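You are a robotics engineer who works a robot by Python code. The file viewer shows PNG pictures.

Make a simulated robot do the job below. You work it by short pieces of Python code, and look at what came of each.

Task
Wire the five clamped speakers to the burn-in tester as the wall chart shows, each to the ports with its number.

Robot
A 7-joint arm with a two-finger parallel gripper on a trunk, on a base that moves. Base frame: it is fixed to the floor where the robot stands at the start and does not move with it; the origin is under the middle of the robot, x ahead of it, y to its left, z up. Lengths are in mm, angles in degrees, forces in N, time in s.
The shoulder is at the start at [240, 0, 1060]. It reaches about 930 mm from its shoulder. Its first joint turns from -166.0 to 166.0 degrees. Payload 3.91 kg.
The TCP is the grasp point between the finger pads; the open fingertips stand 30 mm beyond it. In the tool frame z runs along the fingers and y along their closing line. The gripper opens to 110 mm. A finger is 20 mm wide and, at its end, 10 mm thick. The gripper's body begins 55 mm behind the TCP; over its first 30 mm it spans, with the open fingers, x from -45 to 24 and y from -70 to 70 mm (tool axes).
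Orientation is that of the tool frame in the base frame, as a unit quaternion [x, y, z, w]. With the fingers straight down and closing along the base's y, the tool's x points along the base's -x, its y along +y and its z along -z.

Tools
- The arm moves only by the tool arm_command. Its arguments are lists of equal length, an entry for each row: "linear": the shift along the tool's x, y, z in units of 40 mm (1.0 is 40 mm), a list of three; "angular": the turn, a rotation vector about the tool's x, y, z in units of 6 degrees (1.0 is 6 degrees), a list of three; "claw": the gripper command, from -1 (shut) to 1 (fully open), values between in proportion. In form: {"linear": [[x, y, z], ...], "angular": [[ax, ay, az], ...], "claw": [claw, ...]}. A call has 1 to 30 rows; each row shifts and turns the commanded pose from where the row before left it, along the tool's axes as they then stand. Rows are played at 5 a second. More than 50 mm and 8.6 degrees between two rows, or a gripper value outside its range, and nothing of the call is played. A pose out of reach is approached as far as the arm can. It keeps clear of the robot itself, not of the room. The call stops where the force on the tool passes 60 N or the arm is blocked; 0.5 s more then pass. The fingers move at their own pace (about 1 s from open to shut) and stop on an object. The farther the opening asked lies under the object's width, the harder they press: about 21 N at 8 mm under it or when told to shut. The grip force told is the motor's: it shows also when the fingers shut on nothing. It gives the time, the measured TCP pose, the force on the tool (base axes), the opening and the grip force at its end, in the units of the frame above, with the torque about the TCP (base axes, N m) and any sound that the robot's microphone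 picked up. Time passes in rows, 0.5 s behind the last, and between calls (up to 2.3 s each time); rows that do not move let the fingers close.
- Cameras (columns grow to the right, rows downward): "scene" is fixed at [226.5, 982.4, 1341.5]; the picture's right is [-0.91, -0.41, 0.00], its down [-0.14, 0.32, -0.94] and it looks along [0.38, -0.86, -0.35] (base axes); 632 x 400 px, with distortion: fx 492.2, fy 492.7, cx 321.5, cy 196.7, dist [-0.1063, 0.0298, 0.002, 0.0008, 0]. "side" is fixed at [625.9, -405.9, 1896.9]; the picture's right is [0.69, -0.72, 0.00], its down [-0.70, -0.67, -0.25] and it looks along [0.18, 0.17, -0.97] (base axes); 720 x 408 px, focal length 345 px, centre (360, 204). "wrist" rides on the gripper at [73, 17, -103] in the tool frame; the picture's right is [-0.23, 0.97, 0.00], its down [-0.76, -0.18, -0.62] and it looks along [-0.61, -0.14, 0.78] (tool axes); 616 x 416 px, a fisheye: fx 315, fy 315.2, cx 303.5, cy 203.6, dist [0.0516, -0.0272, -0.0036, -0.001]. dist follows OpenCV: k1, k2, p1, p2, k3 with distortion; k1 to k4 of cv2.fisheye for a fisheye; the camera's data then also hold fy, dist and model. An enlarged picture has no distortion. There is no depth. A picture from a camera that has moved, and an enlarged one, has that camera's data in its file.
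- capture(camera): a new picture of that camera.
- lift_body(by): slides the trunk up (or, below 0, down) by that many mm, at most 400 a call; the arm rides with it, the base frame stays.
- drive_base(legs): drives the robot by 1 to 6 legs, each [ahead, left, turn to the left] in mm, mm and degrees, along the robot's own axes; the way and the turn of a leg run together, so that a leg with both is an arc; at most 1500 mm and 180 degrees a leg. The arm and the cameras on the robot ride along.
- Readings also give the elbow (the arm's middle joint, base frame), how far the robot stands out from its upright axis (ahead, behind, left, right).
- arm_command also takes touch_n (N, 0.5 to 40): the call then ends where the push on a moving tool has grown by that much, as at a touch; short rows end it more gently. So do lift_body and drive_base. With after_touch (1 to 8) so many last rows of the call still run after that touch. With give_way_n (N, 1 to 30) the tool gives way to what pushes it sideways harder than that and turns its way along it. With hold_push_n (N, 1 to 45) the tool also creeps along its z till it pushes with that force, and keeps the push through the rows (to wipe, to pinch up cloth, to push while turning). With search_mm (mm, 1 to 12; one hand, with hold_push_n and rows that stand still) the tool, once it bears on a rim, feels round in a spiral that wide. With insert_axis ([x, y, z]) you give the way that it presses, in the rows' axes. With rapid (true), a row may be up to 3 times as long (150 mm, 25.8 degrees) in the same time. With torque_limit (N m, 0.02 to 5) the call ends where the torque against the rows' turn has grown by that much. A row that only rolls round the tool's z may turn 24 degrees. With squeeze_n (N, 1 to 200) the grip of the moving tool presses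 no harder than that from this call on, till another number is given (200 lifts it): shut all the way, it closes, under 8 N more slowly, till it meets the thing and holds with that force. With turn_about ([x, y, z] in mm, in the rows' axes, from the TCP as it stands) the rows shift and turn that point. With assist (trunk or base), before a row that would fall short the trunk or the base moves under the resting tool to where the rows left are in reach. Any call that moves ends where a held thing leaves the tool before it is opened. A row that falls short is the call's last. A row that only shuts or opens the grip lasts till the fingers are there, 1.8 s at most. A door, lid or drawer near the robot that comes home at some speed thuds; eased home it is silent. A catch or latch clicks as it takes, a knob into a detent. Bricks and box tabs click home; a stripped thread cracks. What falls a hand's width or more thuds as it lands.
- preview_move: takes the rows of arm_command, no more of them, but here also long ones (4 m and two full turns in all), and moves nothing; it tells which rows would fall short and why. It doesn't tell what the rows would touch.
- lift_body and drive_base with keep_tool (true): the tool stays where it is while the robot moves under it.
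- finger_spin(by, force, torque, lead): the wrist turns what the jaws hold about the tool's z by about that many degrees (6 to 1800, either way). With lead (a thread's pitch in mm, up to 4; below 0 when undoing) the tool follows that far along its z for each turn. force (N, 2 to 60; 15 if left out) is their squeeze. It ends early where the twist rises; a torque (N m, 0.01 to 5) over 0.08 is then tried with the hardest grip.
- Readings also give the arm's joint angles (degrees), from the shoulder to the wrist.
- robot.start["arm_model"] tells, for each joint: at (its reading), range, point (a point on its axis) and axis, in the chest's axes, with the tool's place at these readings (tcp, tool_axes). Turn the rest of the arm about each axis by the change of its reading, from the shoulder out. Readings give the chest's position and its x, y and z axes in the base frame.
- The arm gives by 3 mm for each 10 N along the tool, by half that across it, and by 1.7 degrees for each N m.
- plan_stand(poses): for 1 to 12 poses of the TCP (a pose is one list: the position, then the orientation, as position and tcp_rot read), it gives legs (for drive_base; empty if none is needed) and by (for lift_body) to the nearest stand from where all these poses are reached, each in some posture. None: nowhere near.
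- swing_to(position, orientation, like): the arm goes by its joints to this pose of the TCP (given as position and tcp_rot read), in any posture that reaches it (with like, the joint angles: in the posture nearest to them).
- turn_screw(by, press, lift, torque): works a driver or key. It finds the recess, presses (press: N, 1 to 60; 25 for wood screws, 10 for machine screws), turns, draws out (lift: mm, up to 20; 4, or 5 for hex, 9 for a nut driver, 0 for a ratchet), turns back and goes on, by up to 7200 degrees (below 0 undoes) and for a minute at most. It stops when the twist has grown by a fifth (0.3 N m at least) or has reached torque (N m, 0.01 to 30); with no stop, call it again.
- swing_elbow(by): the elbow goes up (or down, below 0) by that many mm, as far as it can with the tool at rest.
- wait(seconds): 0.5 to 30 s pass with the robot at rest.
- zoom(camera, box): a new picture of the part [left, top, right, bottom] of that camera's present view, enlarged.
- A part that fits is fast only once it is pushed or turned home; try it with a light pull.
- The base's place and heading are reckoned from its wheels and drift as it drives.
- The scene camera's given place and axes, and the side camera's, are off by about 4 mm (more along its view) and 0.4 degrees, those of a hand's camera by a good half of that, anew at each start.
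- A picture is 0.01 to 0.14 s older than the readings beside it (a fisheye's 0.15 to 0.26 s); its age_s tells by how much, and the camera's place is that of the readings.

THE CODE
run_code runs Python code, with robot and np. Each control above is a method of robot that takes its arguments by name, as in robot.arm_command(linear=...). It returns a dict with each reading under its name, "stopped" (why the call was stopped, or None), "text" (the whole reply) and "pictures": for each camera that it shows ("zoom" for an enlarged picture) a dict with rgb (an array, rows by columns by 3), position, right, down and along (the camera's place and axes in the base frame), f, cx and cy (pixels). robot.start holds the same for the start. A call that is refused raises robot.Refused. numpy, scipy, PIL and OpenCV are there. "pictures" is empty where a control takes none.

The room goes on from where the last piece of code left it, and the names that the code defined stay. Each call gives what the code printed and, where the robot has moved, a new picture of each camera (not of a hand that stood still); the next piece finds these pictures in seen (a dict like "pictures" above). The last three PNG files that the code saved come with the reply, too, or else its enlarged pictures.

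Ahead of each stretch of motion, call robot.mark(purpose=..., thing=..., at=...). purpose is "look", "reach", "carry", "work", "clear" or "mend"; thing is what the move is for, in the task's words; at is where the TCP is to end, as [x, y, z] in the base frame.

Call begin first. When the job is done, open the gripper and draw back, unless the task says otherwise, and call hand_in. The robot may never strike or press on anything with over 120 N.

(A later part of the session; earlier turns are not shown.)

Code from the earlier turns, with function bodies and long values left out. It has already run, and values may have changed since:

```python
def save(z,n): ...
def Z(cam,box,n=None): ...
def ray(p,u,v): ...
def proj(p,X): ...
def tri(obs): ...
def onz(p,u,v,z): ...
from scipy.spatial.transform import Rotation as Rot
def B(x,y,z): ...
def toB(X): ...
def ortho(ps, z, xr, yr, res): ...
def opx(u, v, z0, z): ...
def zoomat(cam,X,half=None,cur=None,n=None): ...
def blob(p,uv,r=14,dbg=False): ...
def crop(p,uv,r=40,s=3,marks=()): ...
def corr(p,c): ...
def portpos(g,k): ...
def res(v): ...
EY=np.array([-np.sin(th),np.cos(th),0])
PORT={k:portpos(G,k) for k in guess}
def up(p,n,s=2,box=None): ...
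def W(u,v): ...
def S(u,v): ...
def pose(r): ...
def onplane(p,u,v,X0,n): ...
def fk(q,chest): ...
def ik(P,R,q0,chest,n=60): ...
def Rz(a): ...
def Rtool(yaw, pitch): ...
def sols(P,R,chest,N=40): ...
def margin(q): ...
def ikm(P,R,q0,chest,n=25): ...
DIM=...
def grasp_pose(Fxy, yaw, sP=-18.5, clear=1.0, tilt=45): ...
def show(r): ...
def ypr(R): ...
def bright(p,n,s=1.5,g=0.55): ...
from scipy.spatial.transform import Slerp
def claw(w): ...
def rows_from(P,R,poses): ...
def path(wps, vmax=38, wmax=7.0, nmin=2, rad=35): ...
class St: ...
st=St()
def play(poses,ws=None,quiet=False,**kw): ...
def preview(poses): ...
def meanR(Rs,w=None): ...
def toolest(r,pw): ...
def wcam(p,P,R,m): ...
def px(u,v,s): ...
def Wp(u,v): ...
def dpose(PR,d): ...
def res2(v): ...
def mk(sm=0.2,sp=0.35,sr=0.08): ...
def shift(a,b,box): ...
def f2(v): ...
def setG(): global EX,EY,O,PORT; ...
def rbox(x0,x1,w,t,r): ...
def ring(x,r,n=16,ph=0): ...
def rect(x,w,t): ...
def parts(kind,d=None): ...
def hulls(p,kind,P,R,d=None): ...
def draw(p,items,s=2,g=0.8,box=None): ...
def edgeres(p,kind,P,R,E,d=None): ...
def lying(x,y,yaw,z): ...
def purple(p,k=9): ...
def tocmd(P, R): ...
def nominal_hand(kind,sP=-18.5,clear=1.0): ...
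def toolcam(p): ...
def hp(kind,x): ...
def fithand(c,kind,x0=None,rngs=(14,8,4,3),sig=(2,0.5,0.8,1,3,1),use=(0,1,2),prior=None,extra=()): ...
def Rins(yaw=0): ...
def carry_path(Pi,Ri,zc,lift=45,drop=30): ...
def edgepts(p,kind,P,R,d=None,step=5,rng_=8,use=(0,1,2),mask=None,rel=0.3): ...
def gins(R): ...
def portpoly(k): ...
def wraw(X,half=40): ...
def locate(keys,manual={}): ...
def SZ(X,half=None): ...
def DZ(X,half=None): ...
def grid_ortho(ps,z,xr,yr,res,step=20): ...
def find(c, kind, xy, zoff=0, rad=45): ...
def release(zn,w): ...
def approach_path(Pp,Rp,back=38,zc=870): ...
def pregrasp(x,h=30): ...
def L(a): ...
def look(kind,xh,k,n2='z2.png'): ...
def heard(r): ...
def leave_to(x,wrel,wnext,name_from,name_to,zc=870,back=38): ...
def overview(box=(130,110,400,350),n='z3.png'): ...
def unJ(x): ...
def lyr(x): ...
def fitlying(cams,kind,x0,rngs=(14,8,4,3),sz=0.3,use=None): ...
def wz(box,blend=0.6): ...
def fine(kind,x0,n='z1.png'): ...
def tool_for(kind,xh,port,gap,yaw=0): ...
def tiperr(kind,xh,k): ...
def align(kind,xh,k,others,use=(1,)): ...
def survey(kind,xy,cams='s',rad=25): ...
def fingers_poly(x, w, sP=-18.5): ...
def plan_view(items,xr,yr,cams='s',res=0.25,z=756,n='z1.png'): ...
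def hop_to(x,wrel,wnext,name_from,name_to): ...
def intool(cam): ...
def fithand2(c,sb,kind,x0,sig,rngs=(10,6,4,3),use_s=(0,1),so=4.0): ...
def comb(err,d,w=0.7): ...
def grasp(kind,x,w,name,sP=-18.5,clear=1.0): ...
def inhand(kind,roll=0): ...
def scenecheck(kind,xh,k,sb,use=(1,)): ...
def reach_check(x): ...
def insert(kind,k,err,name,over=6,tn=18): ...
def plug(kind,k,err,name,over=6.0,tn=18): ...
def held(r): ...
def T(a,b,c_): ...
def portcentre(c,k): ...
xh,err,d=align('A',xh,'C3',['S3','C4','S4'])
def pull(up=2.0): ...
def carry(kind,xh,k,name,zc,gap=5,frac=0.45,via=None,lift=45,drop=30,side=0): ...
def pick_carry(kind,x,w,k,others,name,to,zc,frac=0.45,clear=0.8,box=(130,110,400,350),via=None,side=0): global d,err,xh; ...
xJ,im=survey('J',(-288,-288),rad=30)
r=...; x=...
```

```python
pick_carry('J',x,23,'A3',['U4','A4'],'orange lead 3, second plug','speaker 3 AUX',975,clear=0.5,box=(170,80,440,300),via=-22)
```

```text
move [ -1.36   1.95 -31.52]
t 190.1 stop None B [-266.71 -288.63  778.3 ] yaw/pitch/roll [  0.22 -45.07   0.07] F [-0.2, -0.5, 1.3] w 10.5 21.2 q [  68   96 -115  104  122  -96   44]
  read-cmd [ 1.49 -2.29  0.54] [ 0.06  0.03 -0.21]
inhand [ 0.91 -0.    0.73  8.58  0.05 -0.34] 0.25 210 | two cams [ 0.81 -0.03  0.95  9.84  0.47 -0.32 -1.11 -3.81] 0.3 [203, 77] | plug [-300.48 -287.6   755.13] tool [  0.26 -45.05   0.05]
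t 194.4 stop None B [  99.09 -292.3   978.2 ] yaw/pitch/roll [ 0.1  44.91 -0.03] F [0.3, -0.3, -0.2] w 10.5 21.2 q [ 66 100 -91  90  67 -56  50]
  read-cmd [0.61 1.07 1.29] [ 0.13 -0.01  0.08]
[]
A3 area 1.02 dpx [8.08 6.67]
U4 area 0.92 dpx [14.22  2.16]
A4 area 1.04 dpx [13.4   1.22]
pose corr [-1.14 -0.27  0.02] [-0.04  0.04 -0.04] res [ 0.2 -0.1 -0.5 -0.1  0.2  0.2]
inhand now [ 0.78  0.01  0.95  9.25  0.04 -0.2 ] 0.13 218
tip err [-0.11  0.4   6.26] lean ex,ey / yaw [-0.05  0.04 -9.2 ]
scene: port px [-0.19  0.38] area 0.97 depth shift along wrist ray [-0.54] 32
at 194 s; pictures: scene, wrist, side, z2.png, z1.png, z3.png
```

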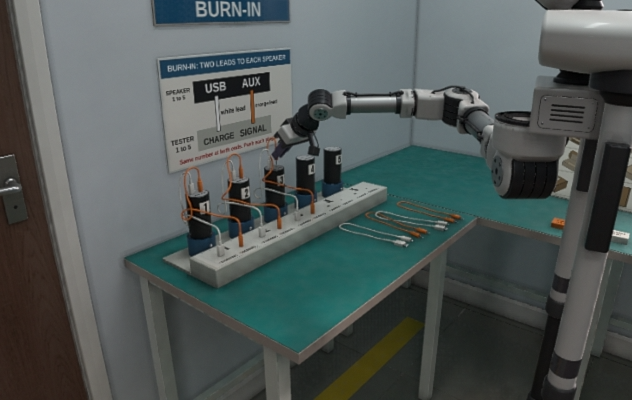

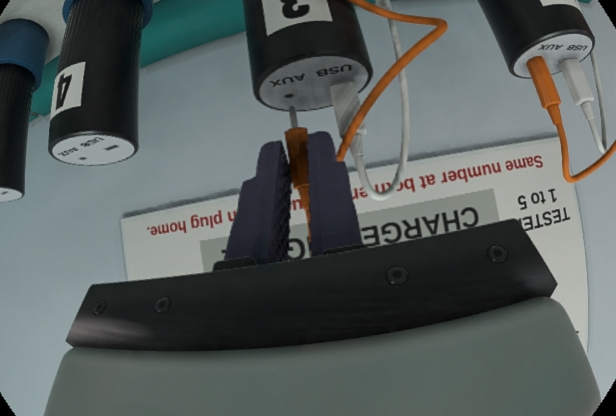

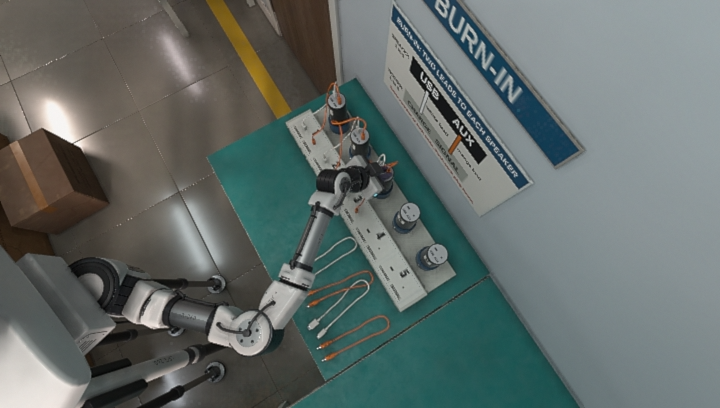

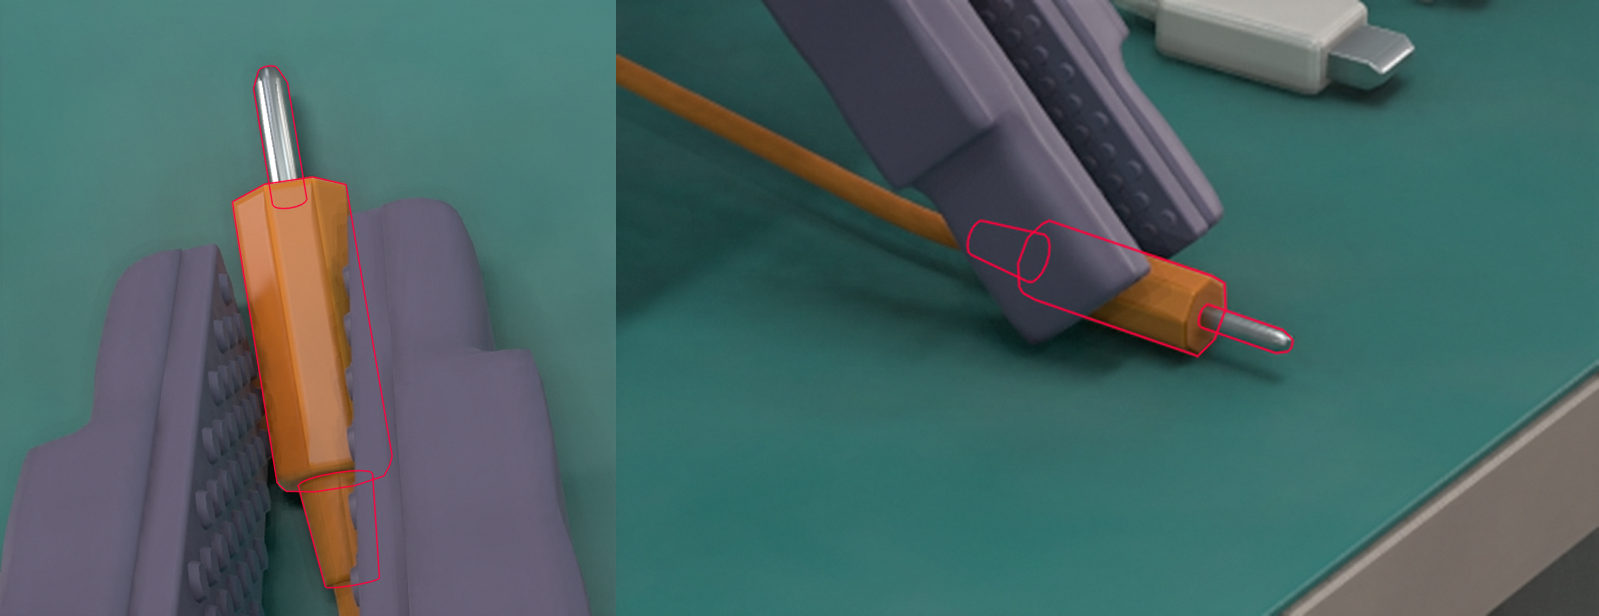

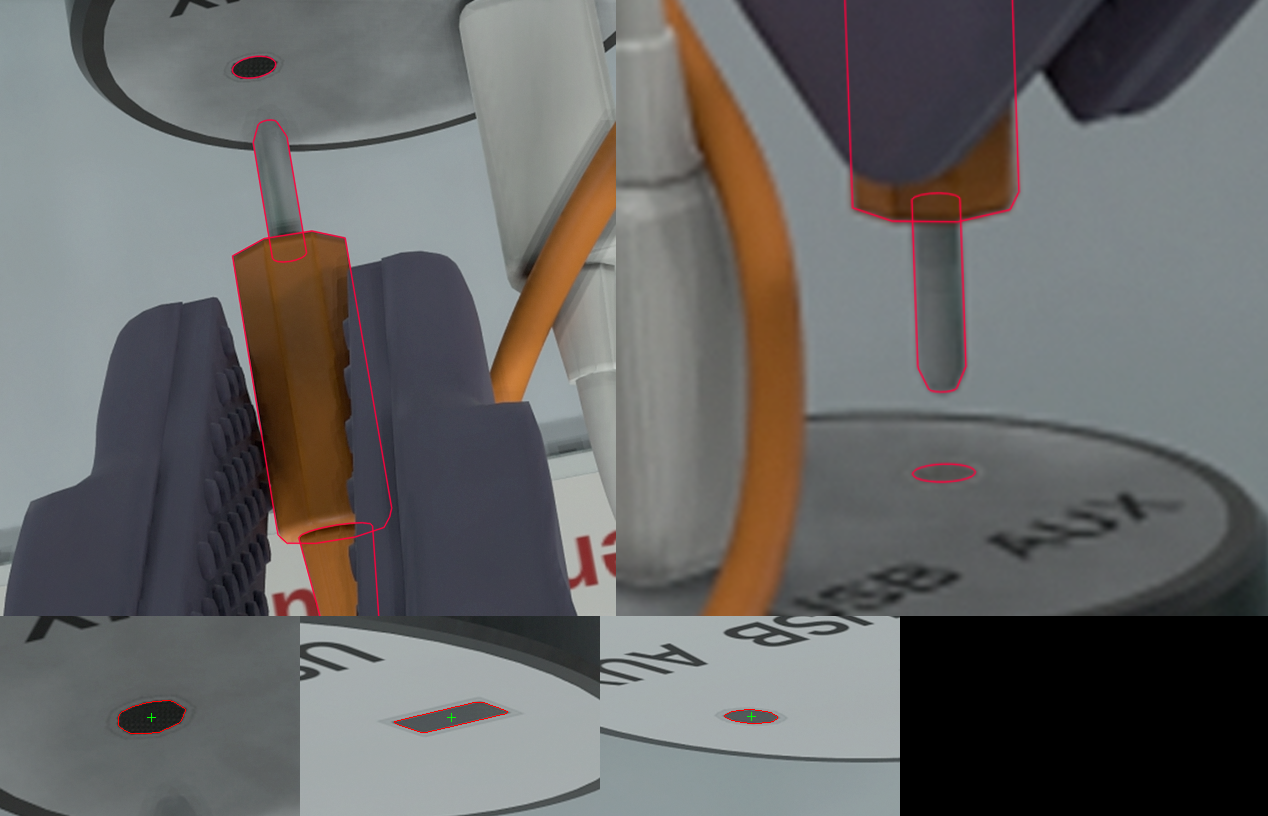

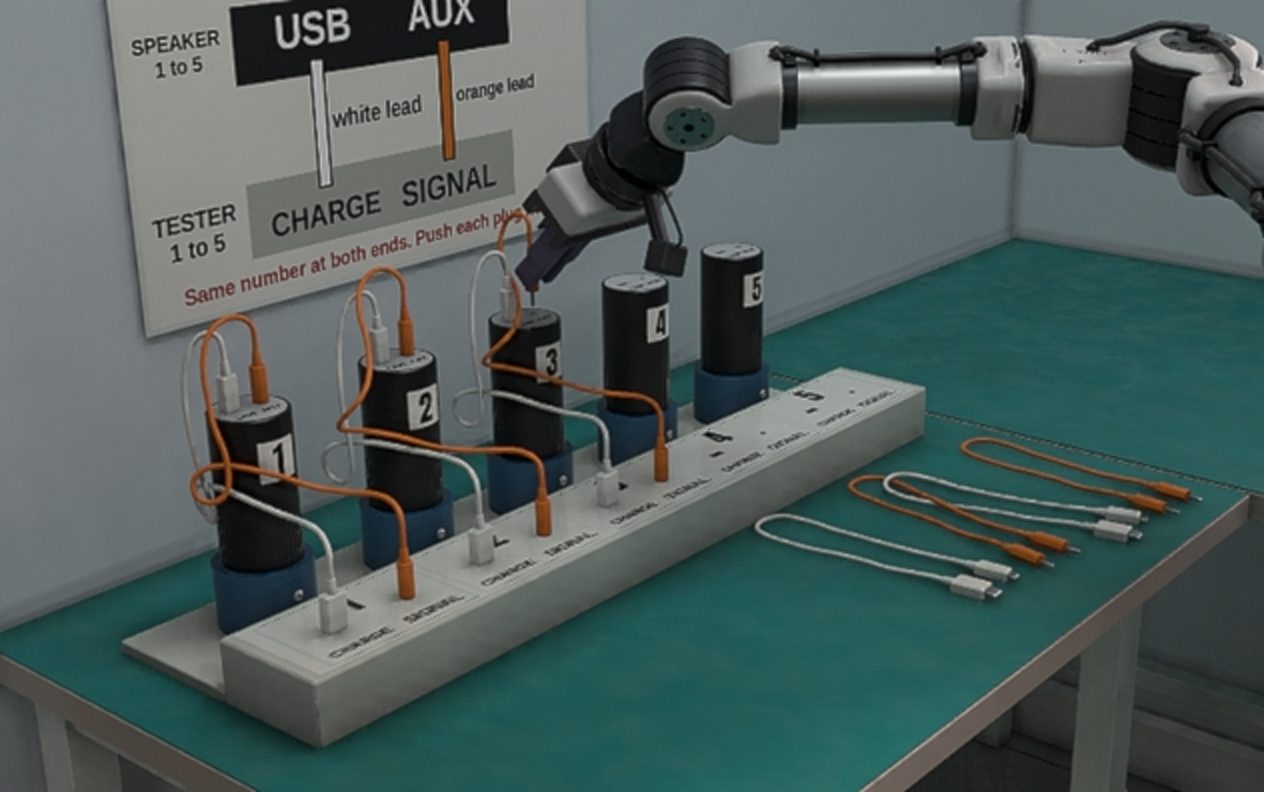

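```python
r=plug('J','A3',comb(err,d,0.6),'orange lead 3, second plug into speaker 3 AUX')
c=wz([260,60,420,220]);up(c,'z1.png',1.5)
a=DZ(PORT['A3']+[0,0,20],(40,23));up(a,'z3.png',1.7)
```

```text
t 196.8 stop None B [  98.57 -293.47  958.  ] yaw/pitch/roll [ 0.17 45.53  0.02] F [-0.9, 0.7, 9.8] w 10.5 21.0 q [ 66  99 -93  91  65 -54  51]
  read-cmd [-0.32  0.34  7.17] [ 0.   -0.62  0.18]
['heard: snap']
t 197.7 stop None B [ 100.06 -292.87  958.6 ] yaw/pitch/roll [ 0.17 44.53  0.14] F [-1.6, 2.3, -4.1] w 10.5 21.1 q [ 66  99 -92  90  67 -55  50]
  read-cmd [ 1.18  0.94 -0.43] [0.34 0.33 0.27]
[] mean [-1.09, 1.68, -2.37]
at 198 s; pictures: scene, wrist, side, z2.png, z1.png, z3.png
```

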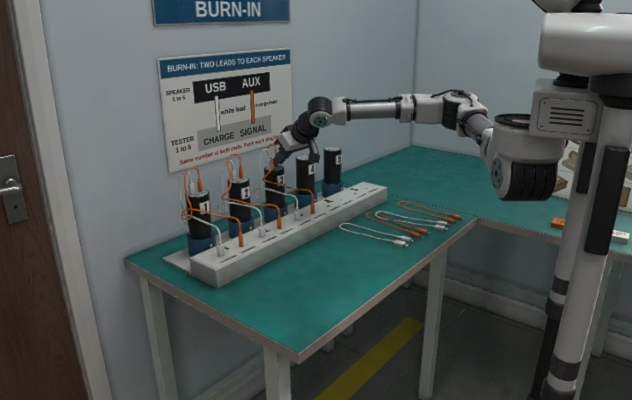

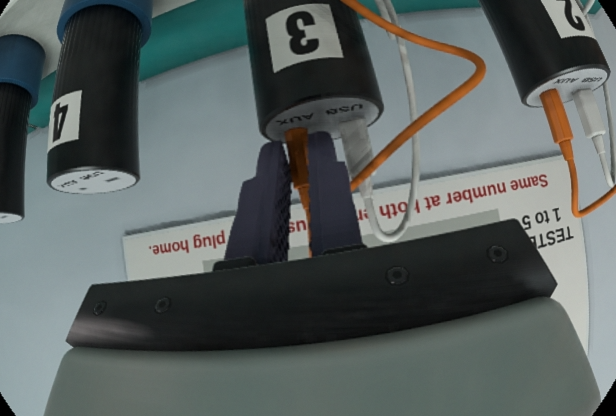

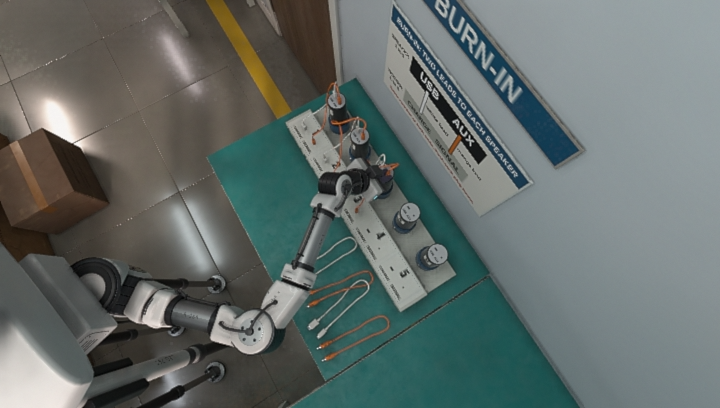

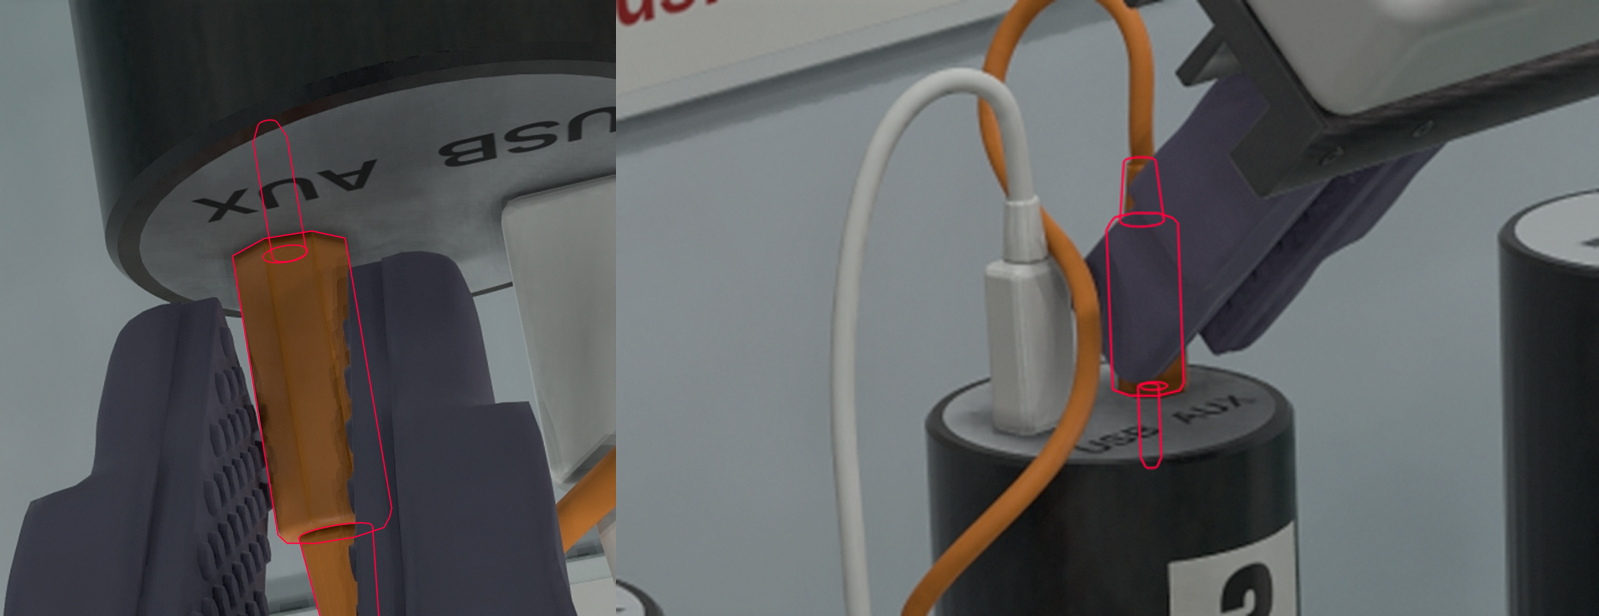

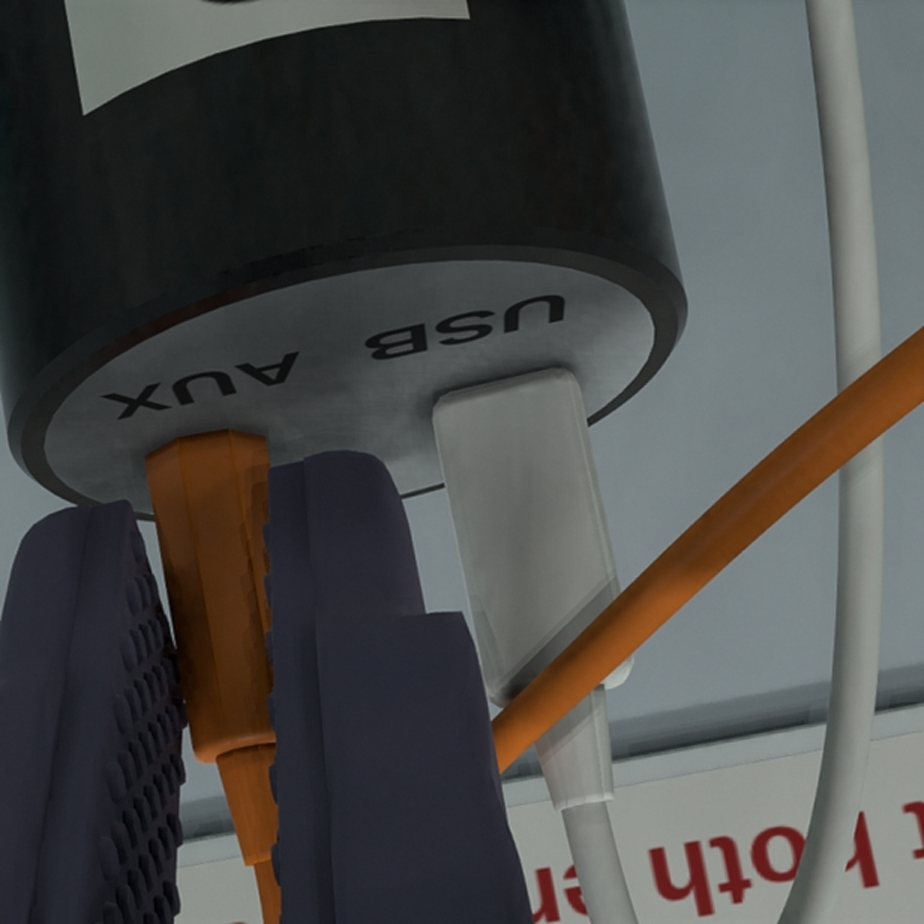

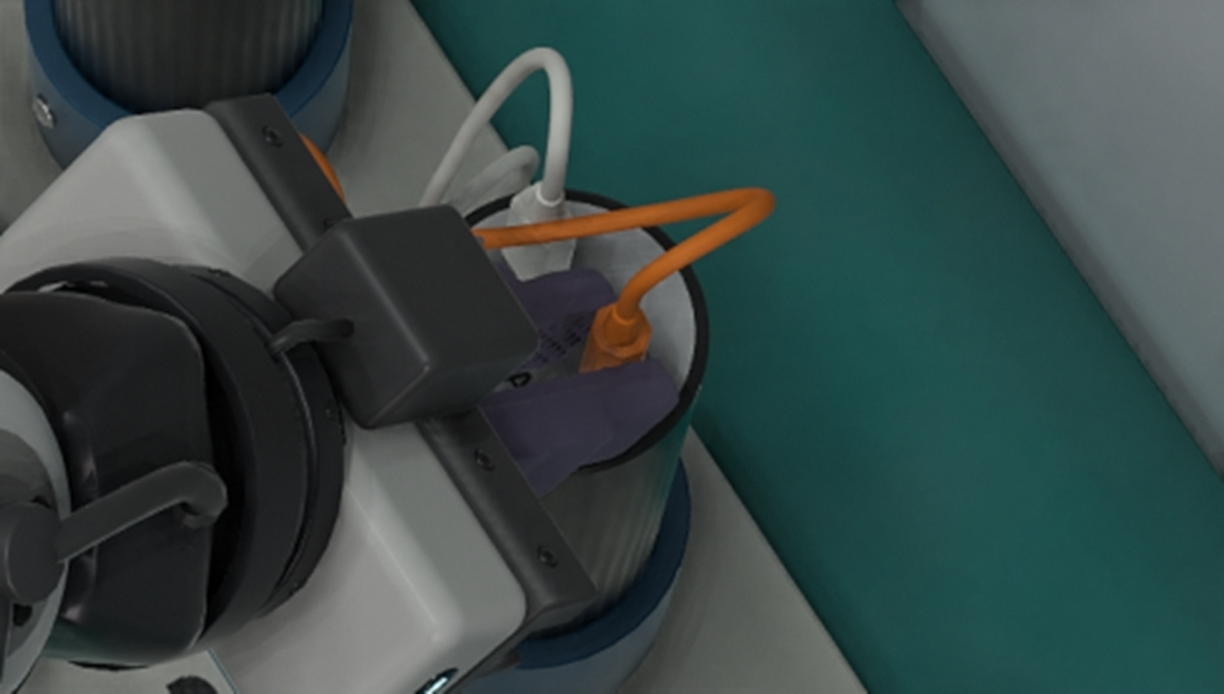

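```python
plan_view([],(-350,30),(-720,-340),cams='d',res=0.4,z=754)
REST={}
for nm,kind,xy in [('w4A','A',(-258,-372)),('w4C','C',(-258,-410)),('o4L','J',(-266,-451)),('o4R','J',(-268,-485)),('w5A','A',(-298,-538)),('w5C','C',(-288,-577)),('o5L','J',(-298,-612)),('o5R','J',(-298,-650))]:
    try: REST[nm],im=survey(kind,xy,cams='ds',rad=18)
    except Exception as ex: print(nm,'failed',ex)
for nm in('o5L','o5R','w5A','w5C','o4R'):
    Pp,Rp,Pg=pregrasp(REST[nm]);print(nm);preview(approach_path(Pp,Rp,zc=950)+[(Pg,Rp)])
```

```text
A at [-269.07 -404.16   66.17  755.     11.47] 0.84 38
w4C failed 'NoneType' object is not subscriptable
J at [-268.53 -453.96   -9.12  755.74  -21.42] 0.31 67
J at [-279.77 -488.08   -3.94  755.76  -20.08] 0.29 116
A at [-308.22 -545.23    8.77  755.     13.39] 0.58 131
C at [-299.45 -583.14   13.16  754.49    1.39] 0.17 126
J at [-308.5  -612.87   -5.62  755.76   16.63] 0.48 111
J at [-312.25 -650.64   -5.63  755.76   17.9 ] 0.35 113
o5L
every row is in reach
o5R
every row is in reach
w5A
every row is in reach
w5C
every row is in reach
o4R
every row is in reach
at 198 s; pictures: scene, wrist, side, z1.png
```

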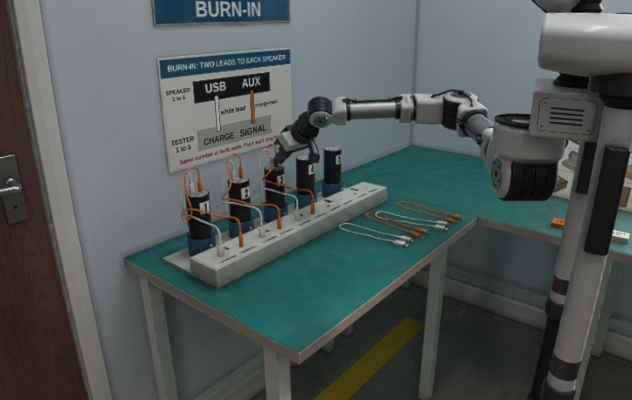

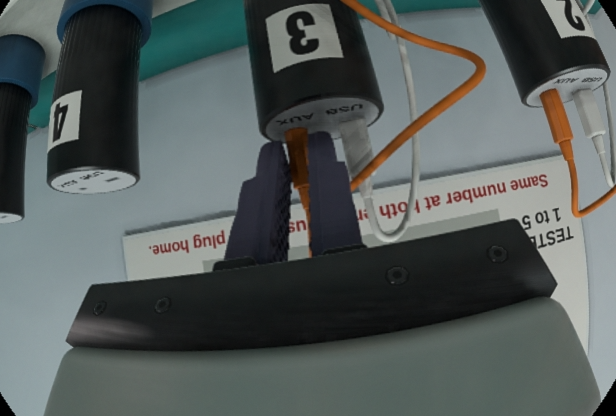

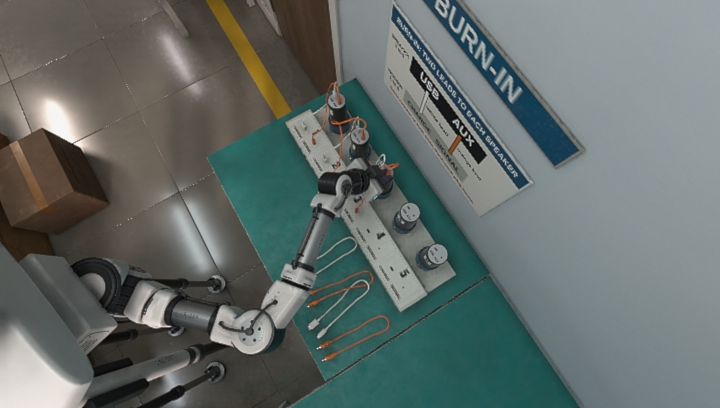

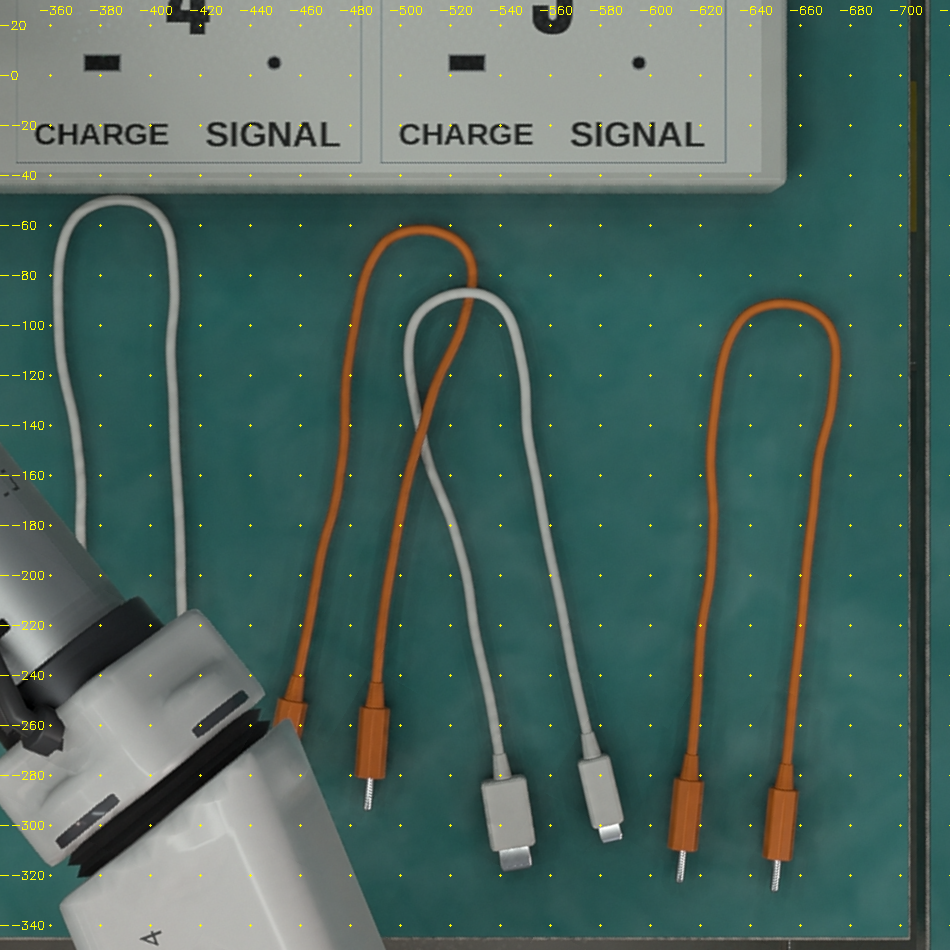

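```python
xJ=REST['o5L']
r=leave_to(xJ,16,20,'orange lead 3, second plug','orange lead 5, first plug',zc=950)
if r: x=fine('J',xJ);overview((210,100,500,320))
```

```text
released 15.6 [0.7, -0.2, -0.5] []
t 203.1 stop None B [-276.37 -615.57  810.3 ] yaw/pitch/roll [ -5.63 -44.97   0.17] F [0.4, -0.3, 0.5] w 19.5 0.2 q [  87  100 -120   74  110 -110    1]
  read-cmd [-0.35  0.5   1.02] [ 0.1  -0.07 -0.14]
[]
fine [-308.05 -612.47   -5.74  755.67  -21.65] 0.19 156 moved [ 0.46  0.4  -0.12]
at 203 s; pictures: scene, wrist, side, z1.png, z3.png
```

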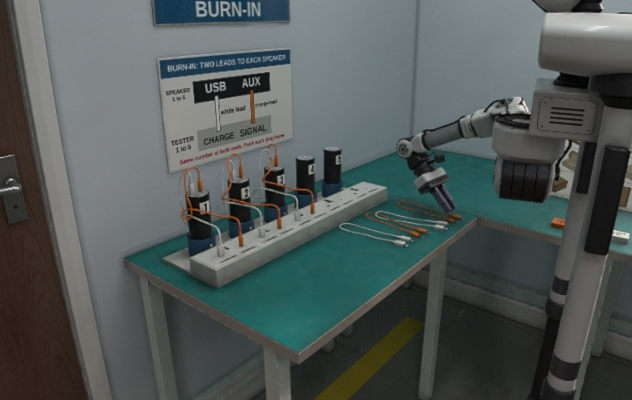

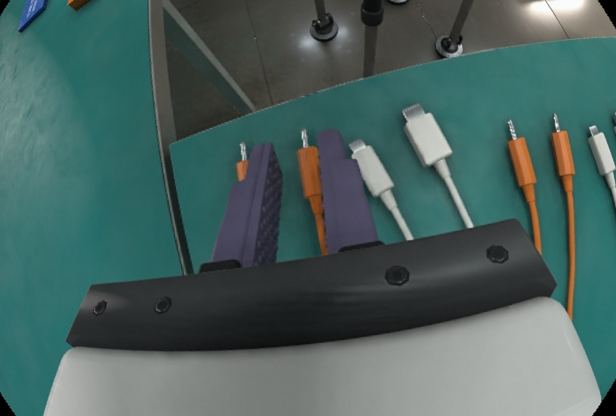

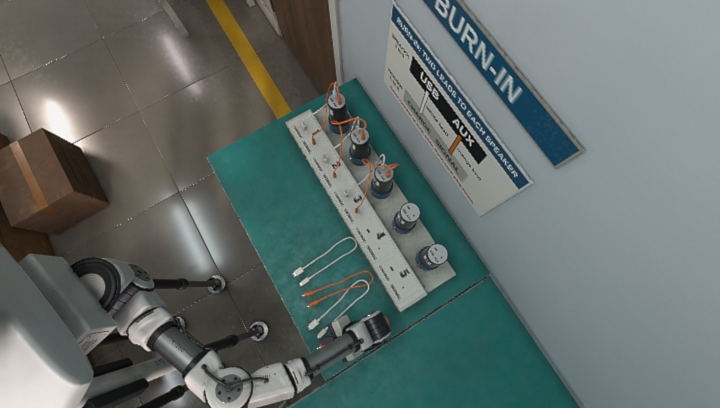

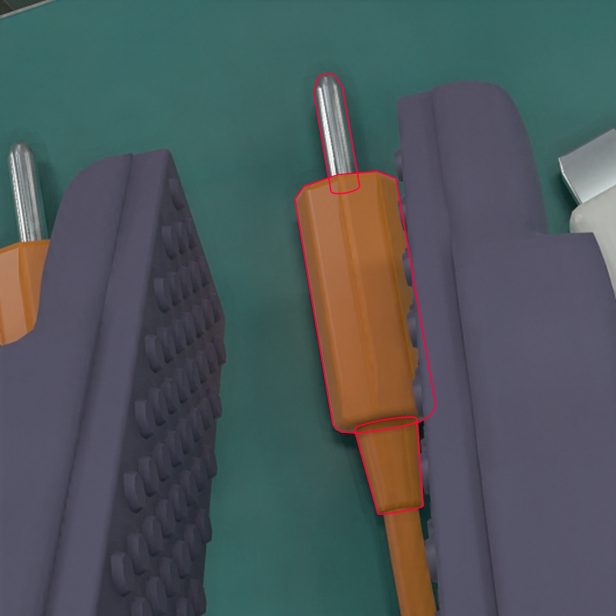

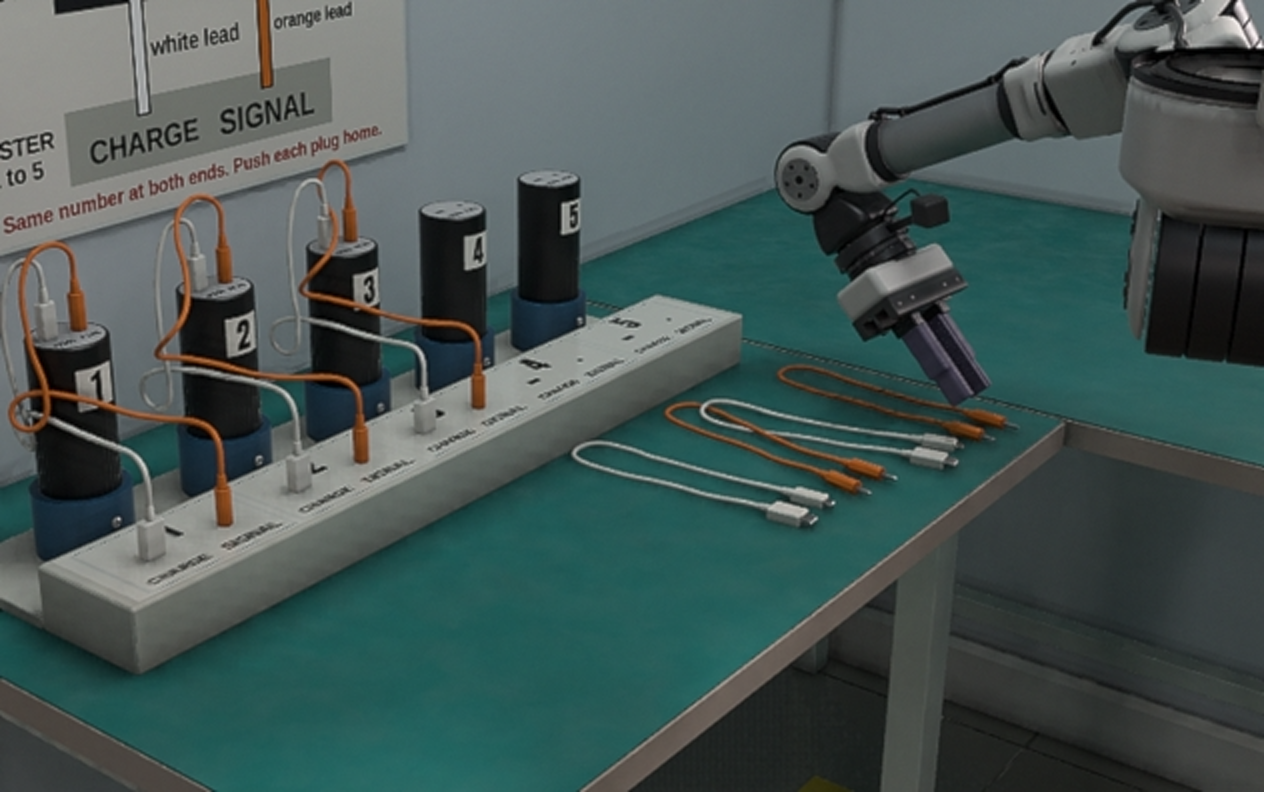

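```python
def carry(kind,xh,k,name,zc,gap=5,frac=0.45,via=None,lift=45,drop=30,side=0):
    Pi,Ri=tool_for(kind,xh,PORT[k],gap)
    sl=Slerp([0,1],Rot.from_matrix([st.R,Ri]));Rt=lambda t:sl(t).as_matrix()
    A=st.P+[0,0,lift];D=Pi+[0,0,drop if not side else 20]+side*EY;M=A+(D-A)*frac;M[2]=zc
    if via is not None: M=M+via*EY
    w=[(st.P,st.R),(A,Rt(0.08)),(M,Rt(0.58)),(D,Rt(1))]
    if side:
        ps=path(w,vmax=32,wmax=7,rad=45)[:-1]
        ps+=[(Pi+side*a*EY+[0,0,b],Ri) for a,b in((0.92,18.5),(0.62,14),(0.3,10),(0.08,5.5),(0,2),(0,0))]
    else: ps=path(w+[(Pi,Ri)],vmax=32,wmax=7,rad=45)
    robot.mark(purpose='carry',thing=name,at=L(tool_for(kind,xh,PORT[k],-DIM[kind]['m'])[0]))
    lin,ang=rows_from(st.P,st.R,ps);t=robot.preview_move(linear=lin,angular=ang,claw=[-1]*len(lin))['text']
    if 'every row is in reach' not in t: print(t);return None
    return play(ps+[ps[-1]]*3,0)
pick_carry('J',x,20,'S5',['C5','S4'],'orange lead 5, first plug','SIGNAL 5',892,clear=0.5,box=(210,100,500,320))
```

```text
move [  0.2    0.67 -31.16]
t 206.2 stop None B [-276.28 -614.72  777.5 ] yaw/pitch/roll [ -5.63 -44.97   0.17] F [-1.3, -0.4, 0.2] w 11.1 21.5 q [  86   97 -122   73  108 -107    1]
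  read-cmd [-0.46  0.67 -0.63] [ 0.14 -0.13  0.01]
inhand [ -0.2   -0.52   0.76 -26.31   0.06  -2.11] 0.78 207 | two cams [ -0.26  -0.54   0.91 -26.37   0.09  -2.11   3.56  -3.22] 0.57 [200, 64] | plug [-307.87 -611.78  755.1 ] tool [ -5.53 -44.97   0.1 ]
t 210.1 stop None B [ -21.18 -593.87  853.1 ] yaw/pitch/roll [ 0.48 45.3  -1.02] F [-0.1, -0.3, 0.2] w 11.1 20.7 q [ 98  90 -99  90  81 -37  11]
  read-cmd [ 1.67 -1.19  2.13] [ 0.17 -0.2  -0.24]
[]
S5 area 1.09 dpx [1.06 6.69]
C5 area 0.98 dpx [-1.95  9.81]
S4 area 1.09 dpx [-5.61  7.15]
pose corr [-0.57  0.05 -0.21] [-0.04  0.03  0.11] res [ 0.3  0.5 -0.6 -0.6  0.2  0.1]
inhand now [ -0.32  -0.22   0.99 -29.16  -0.01  -1.07] 0.25 195
tip err [ 1.44 -0.77  6.74] lean ex,ey / yaw [ 0.02  0.27 29.02]
scene: port px [-0.16  0.24] area 1.06 depth shift along wrist ray [-0.51] 26
at 210 s; pictures: scene, wrist, side, z2.png, z1.png, z3.png
```

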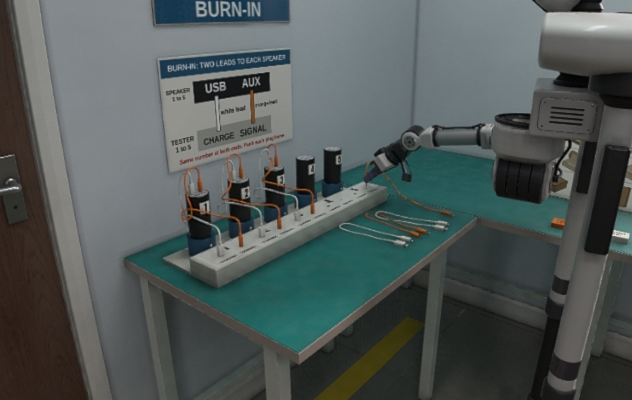

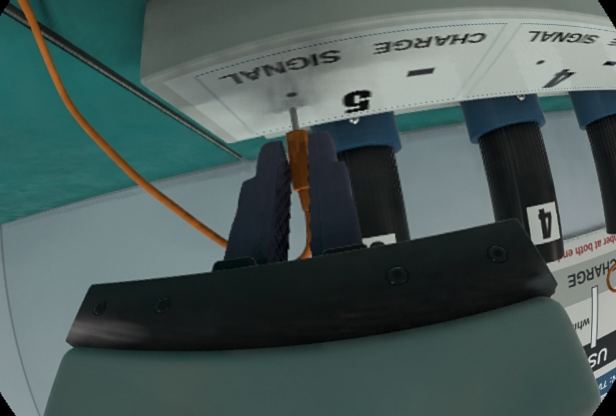

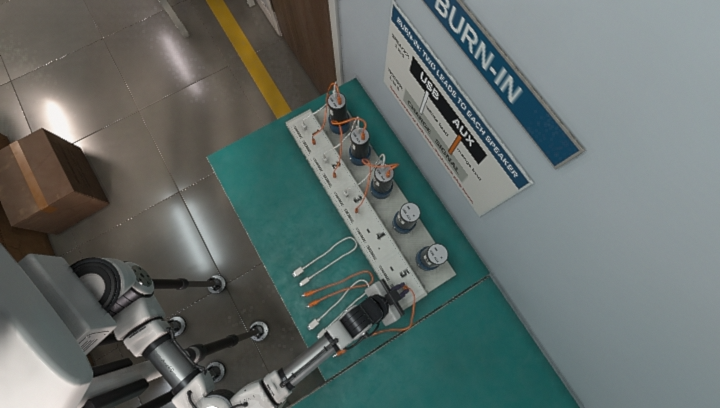

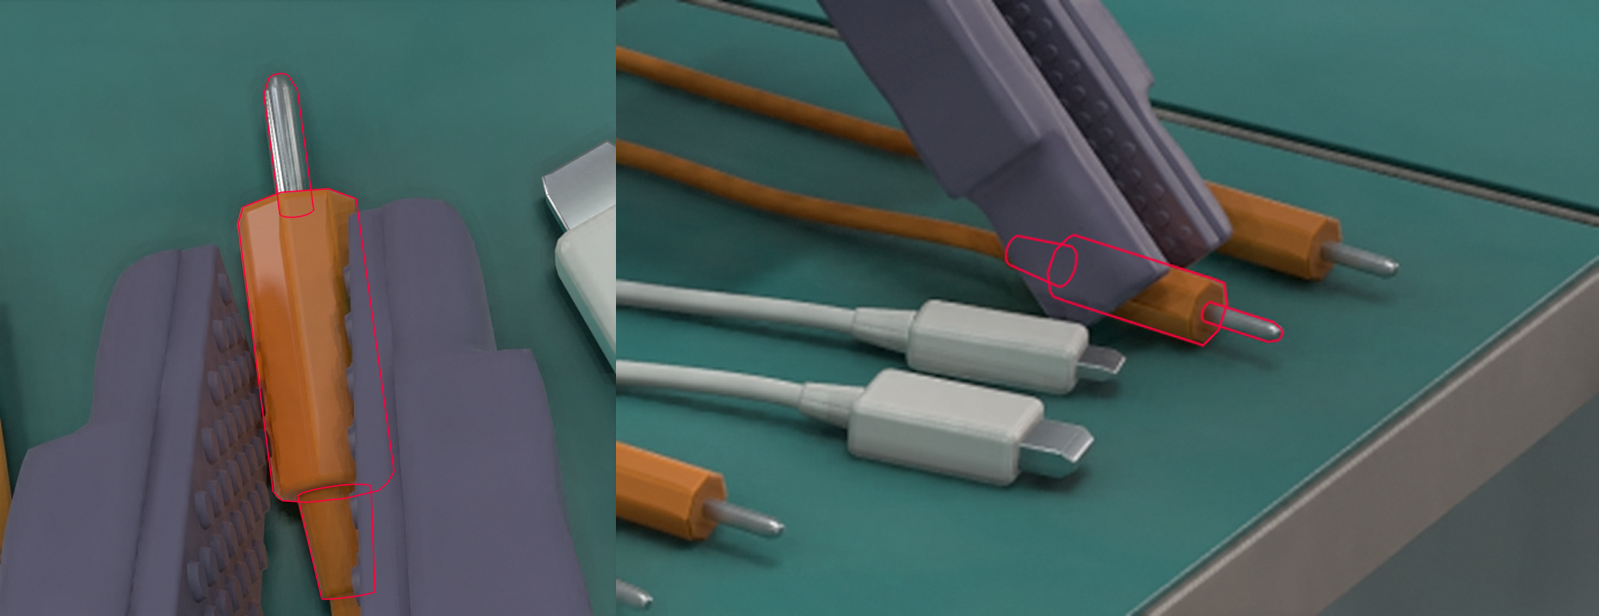

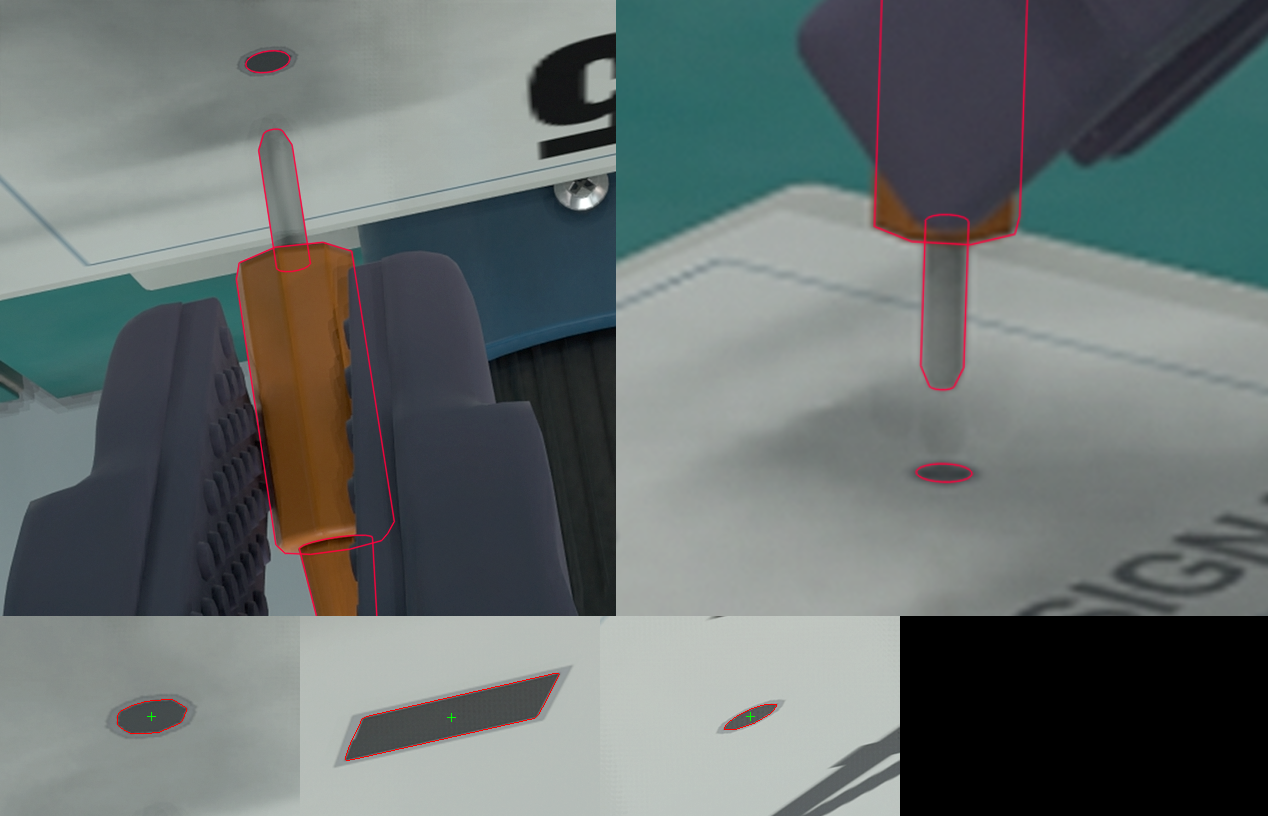

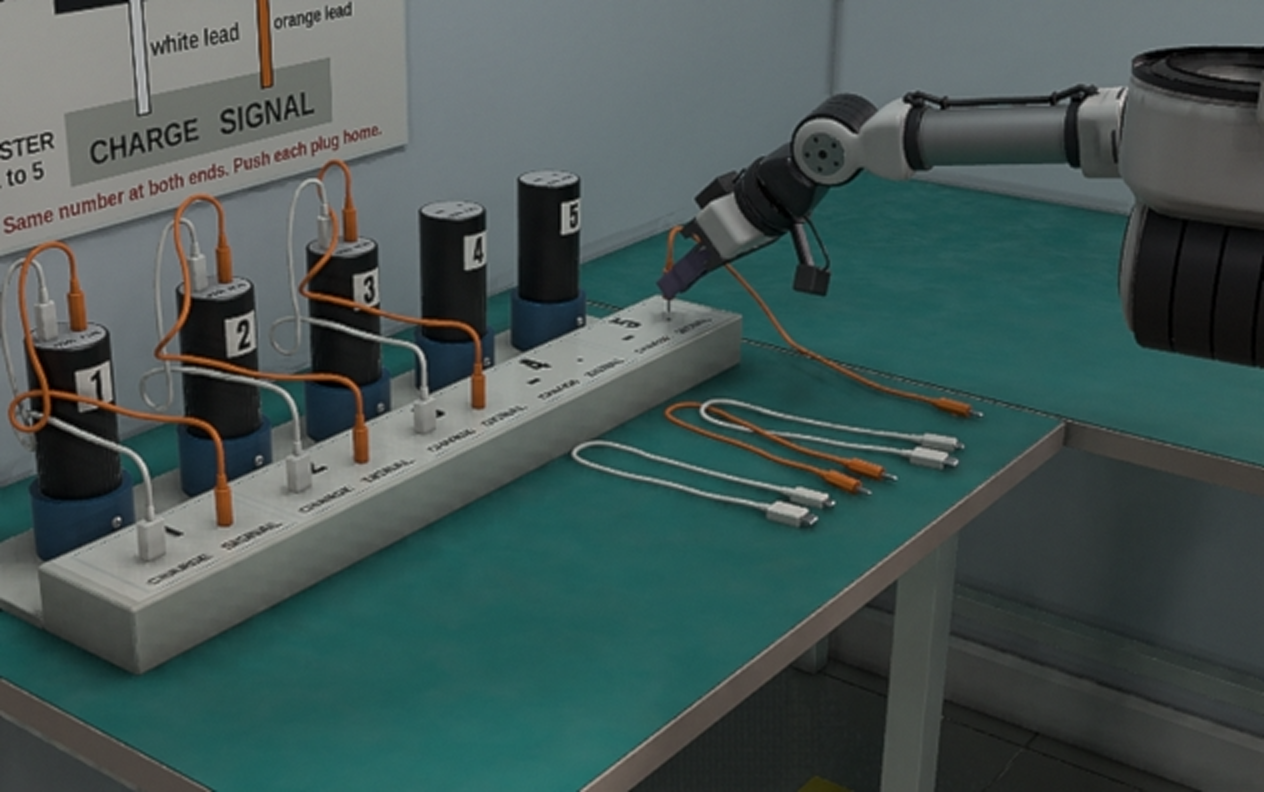

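```python
r=plug('J','S5',comb(err,d,0.6),'orange lead 5, first plug into SIGNAL 5')
print(held(r))
```

```text
t 212.6 stop None B [ -23.16 -592.63  832.5 ] yaw/pitch/roll [ 1.09 46.23 -1.67] F [1.5, 0.6, 9.4] w 11.1 20.7 q [  99   88 -100   90   78  -34   12]
  read-cmd [ 0.84 -0.69  8.08] [-0.5  -0.99 -0.09]
['heard: snap']
t 213.4 stop None B [ -22.68 -592.5   832.8 ] yaw/pitch/roll [ 0.96 45.45 -1.58] F [4.1, -2.4, -3.4] w 11.1 20.5 q [  98   88 -100   90   78  -35   12]
  read-cmd [ 1.33 -0.56  0.18] [-0.25 -0.25 -0.16]
[] mean [3.8, -2.19, -2.04]
True
at 213 s; pictures: scene, wrist, side, z2.png
```

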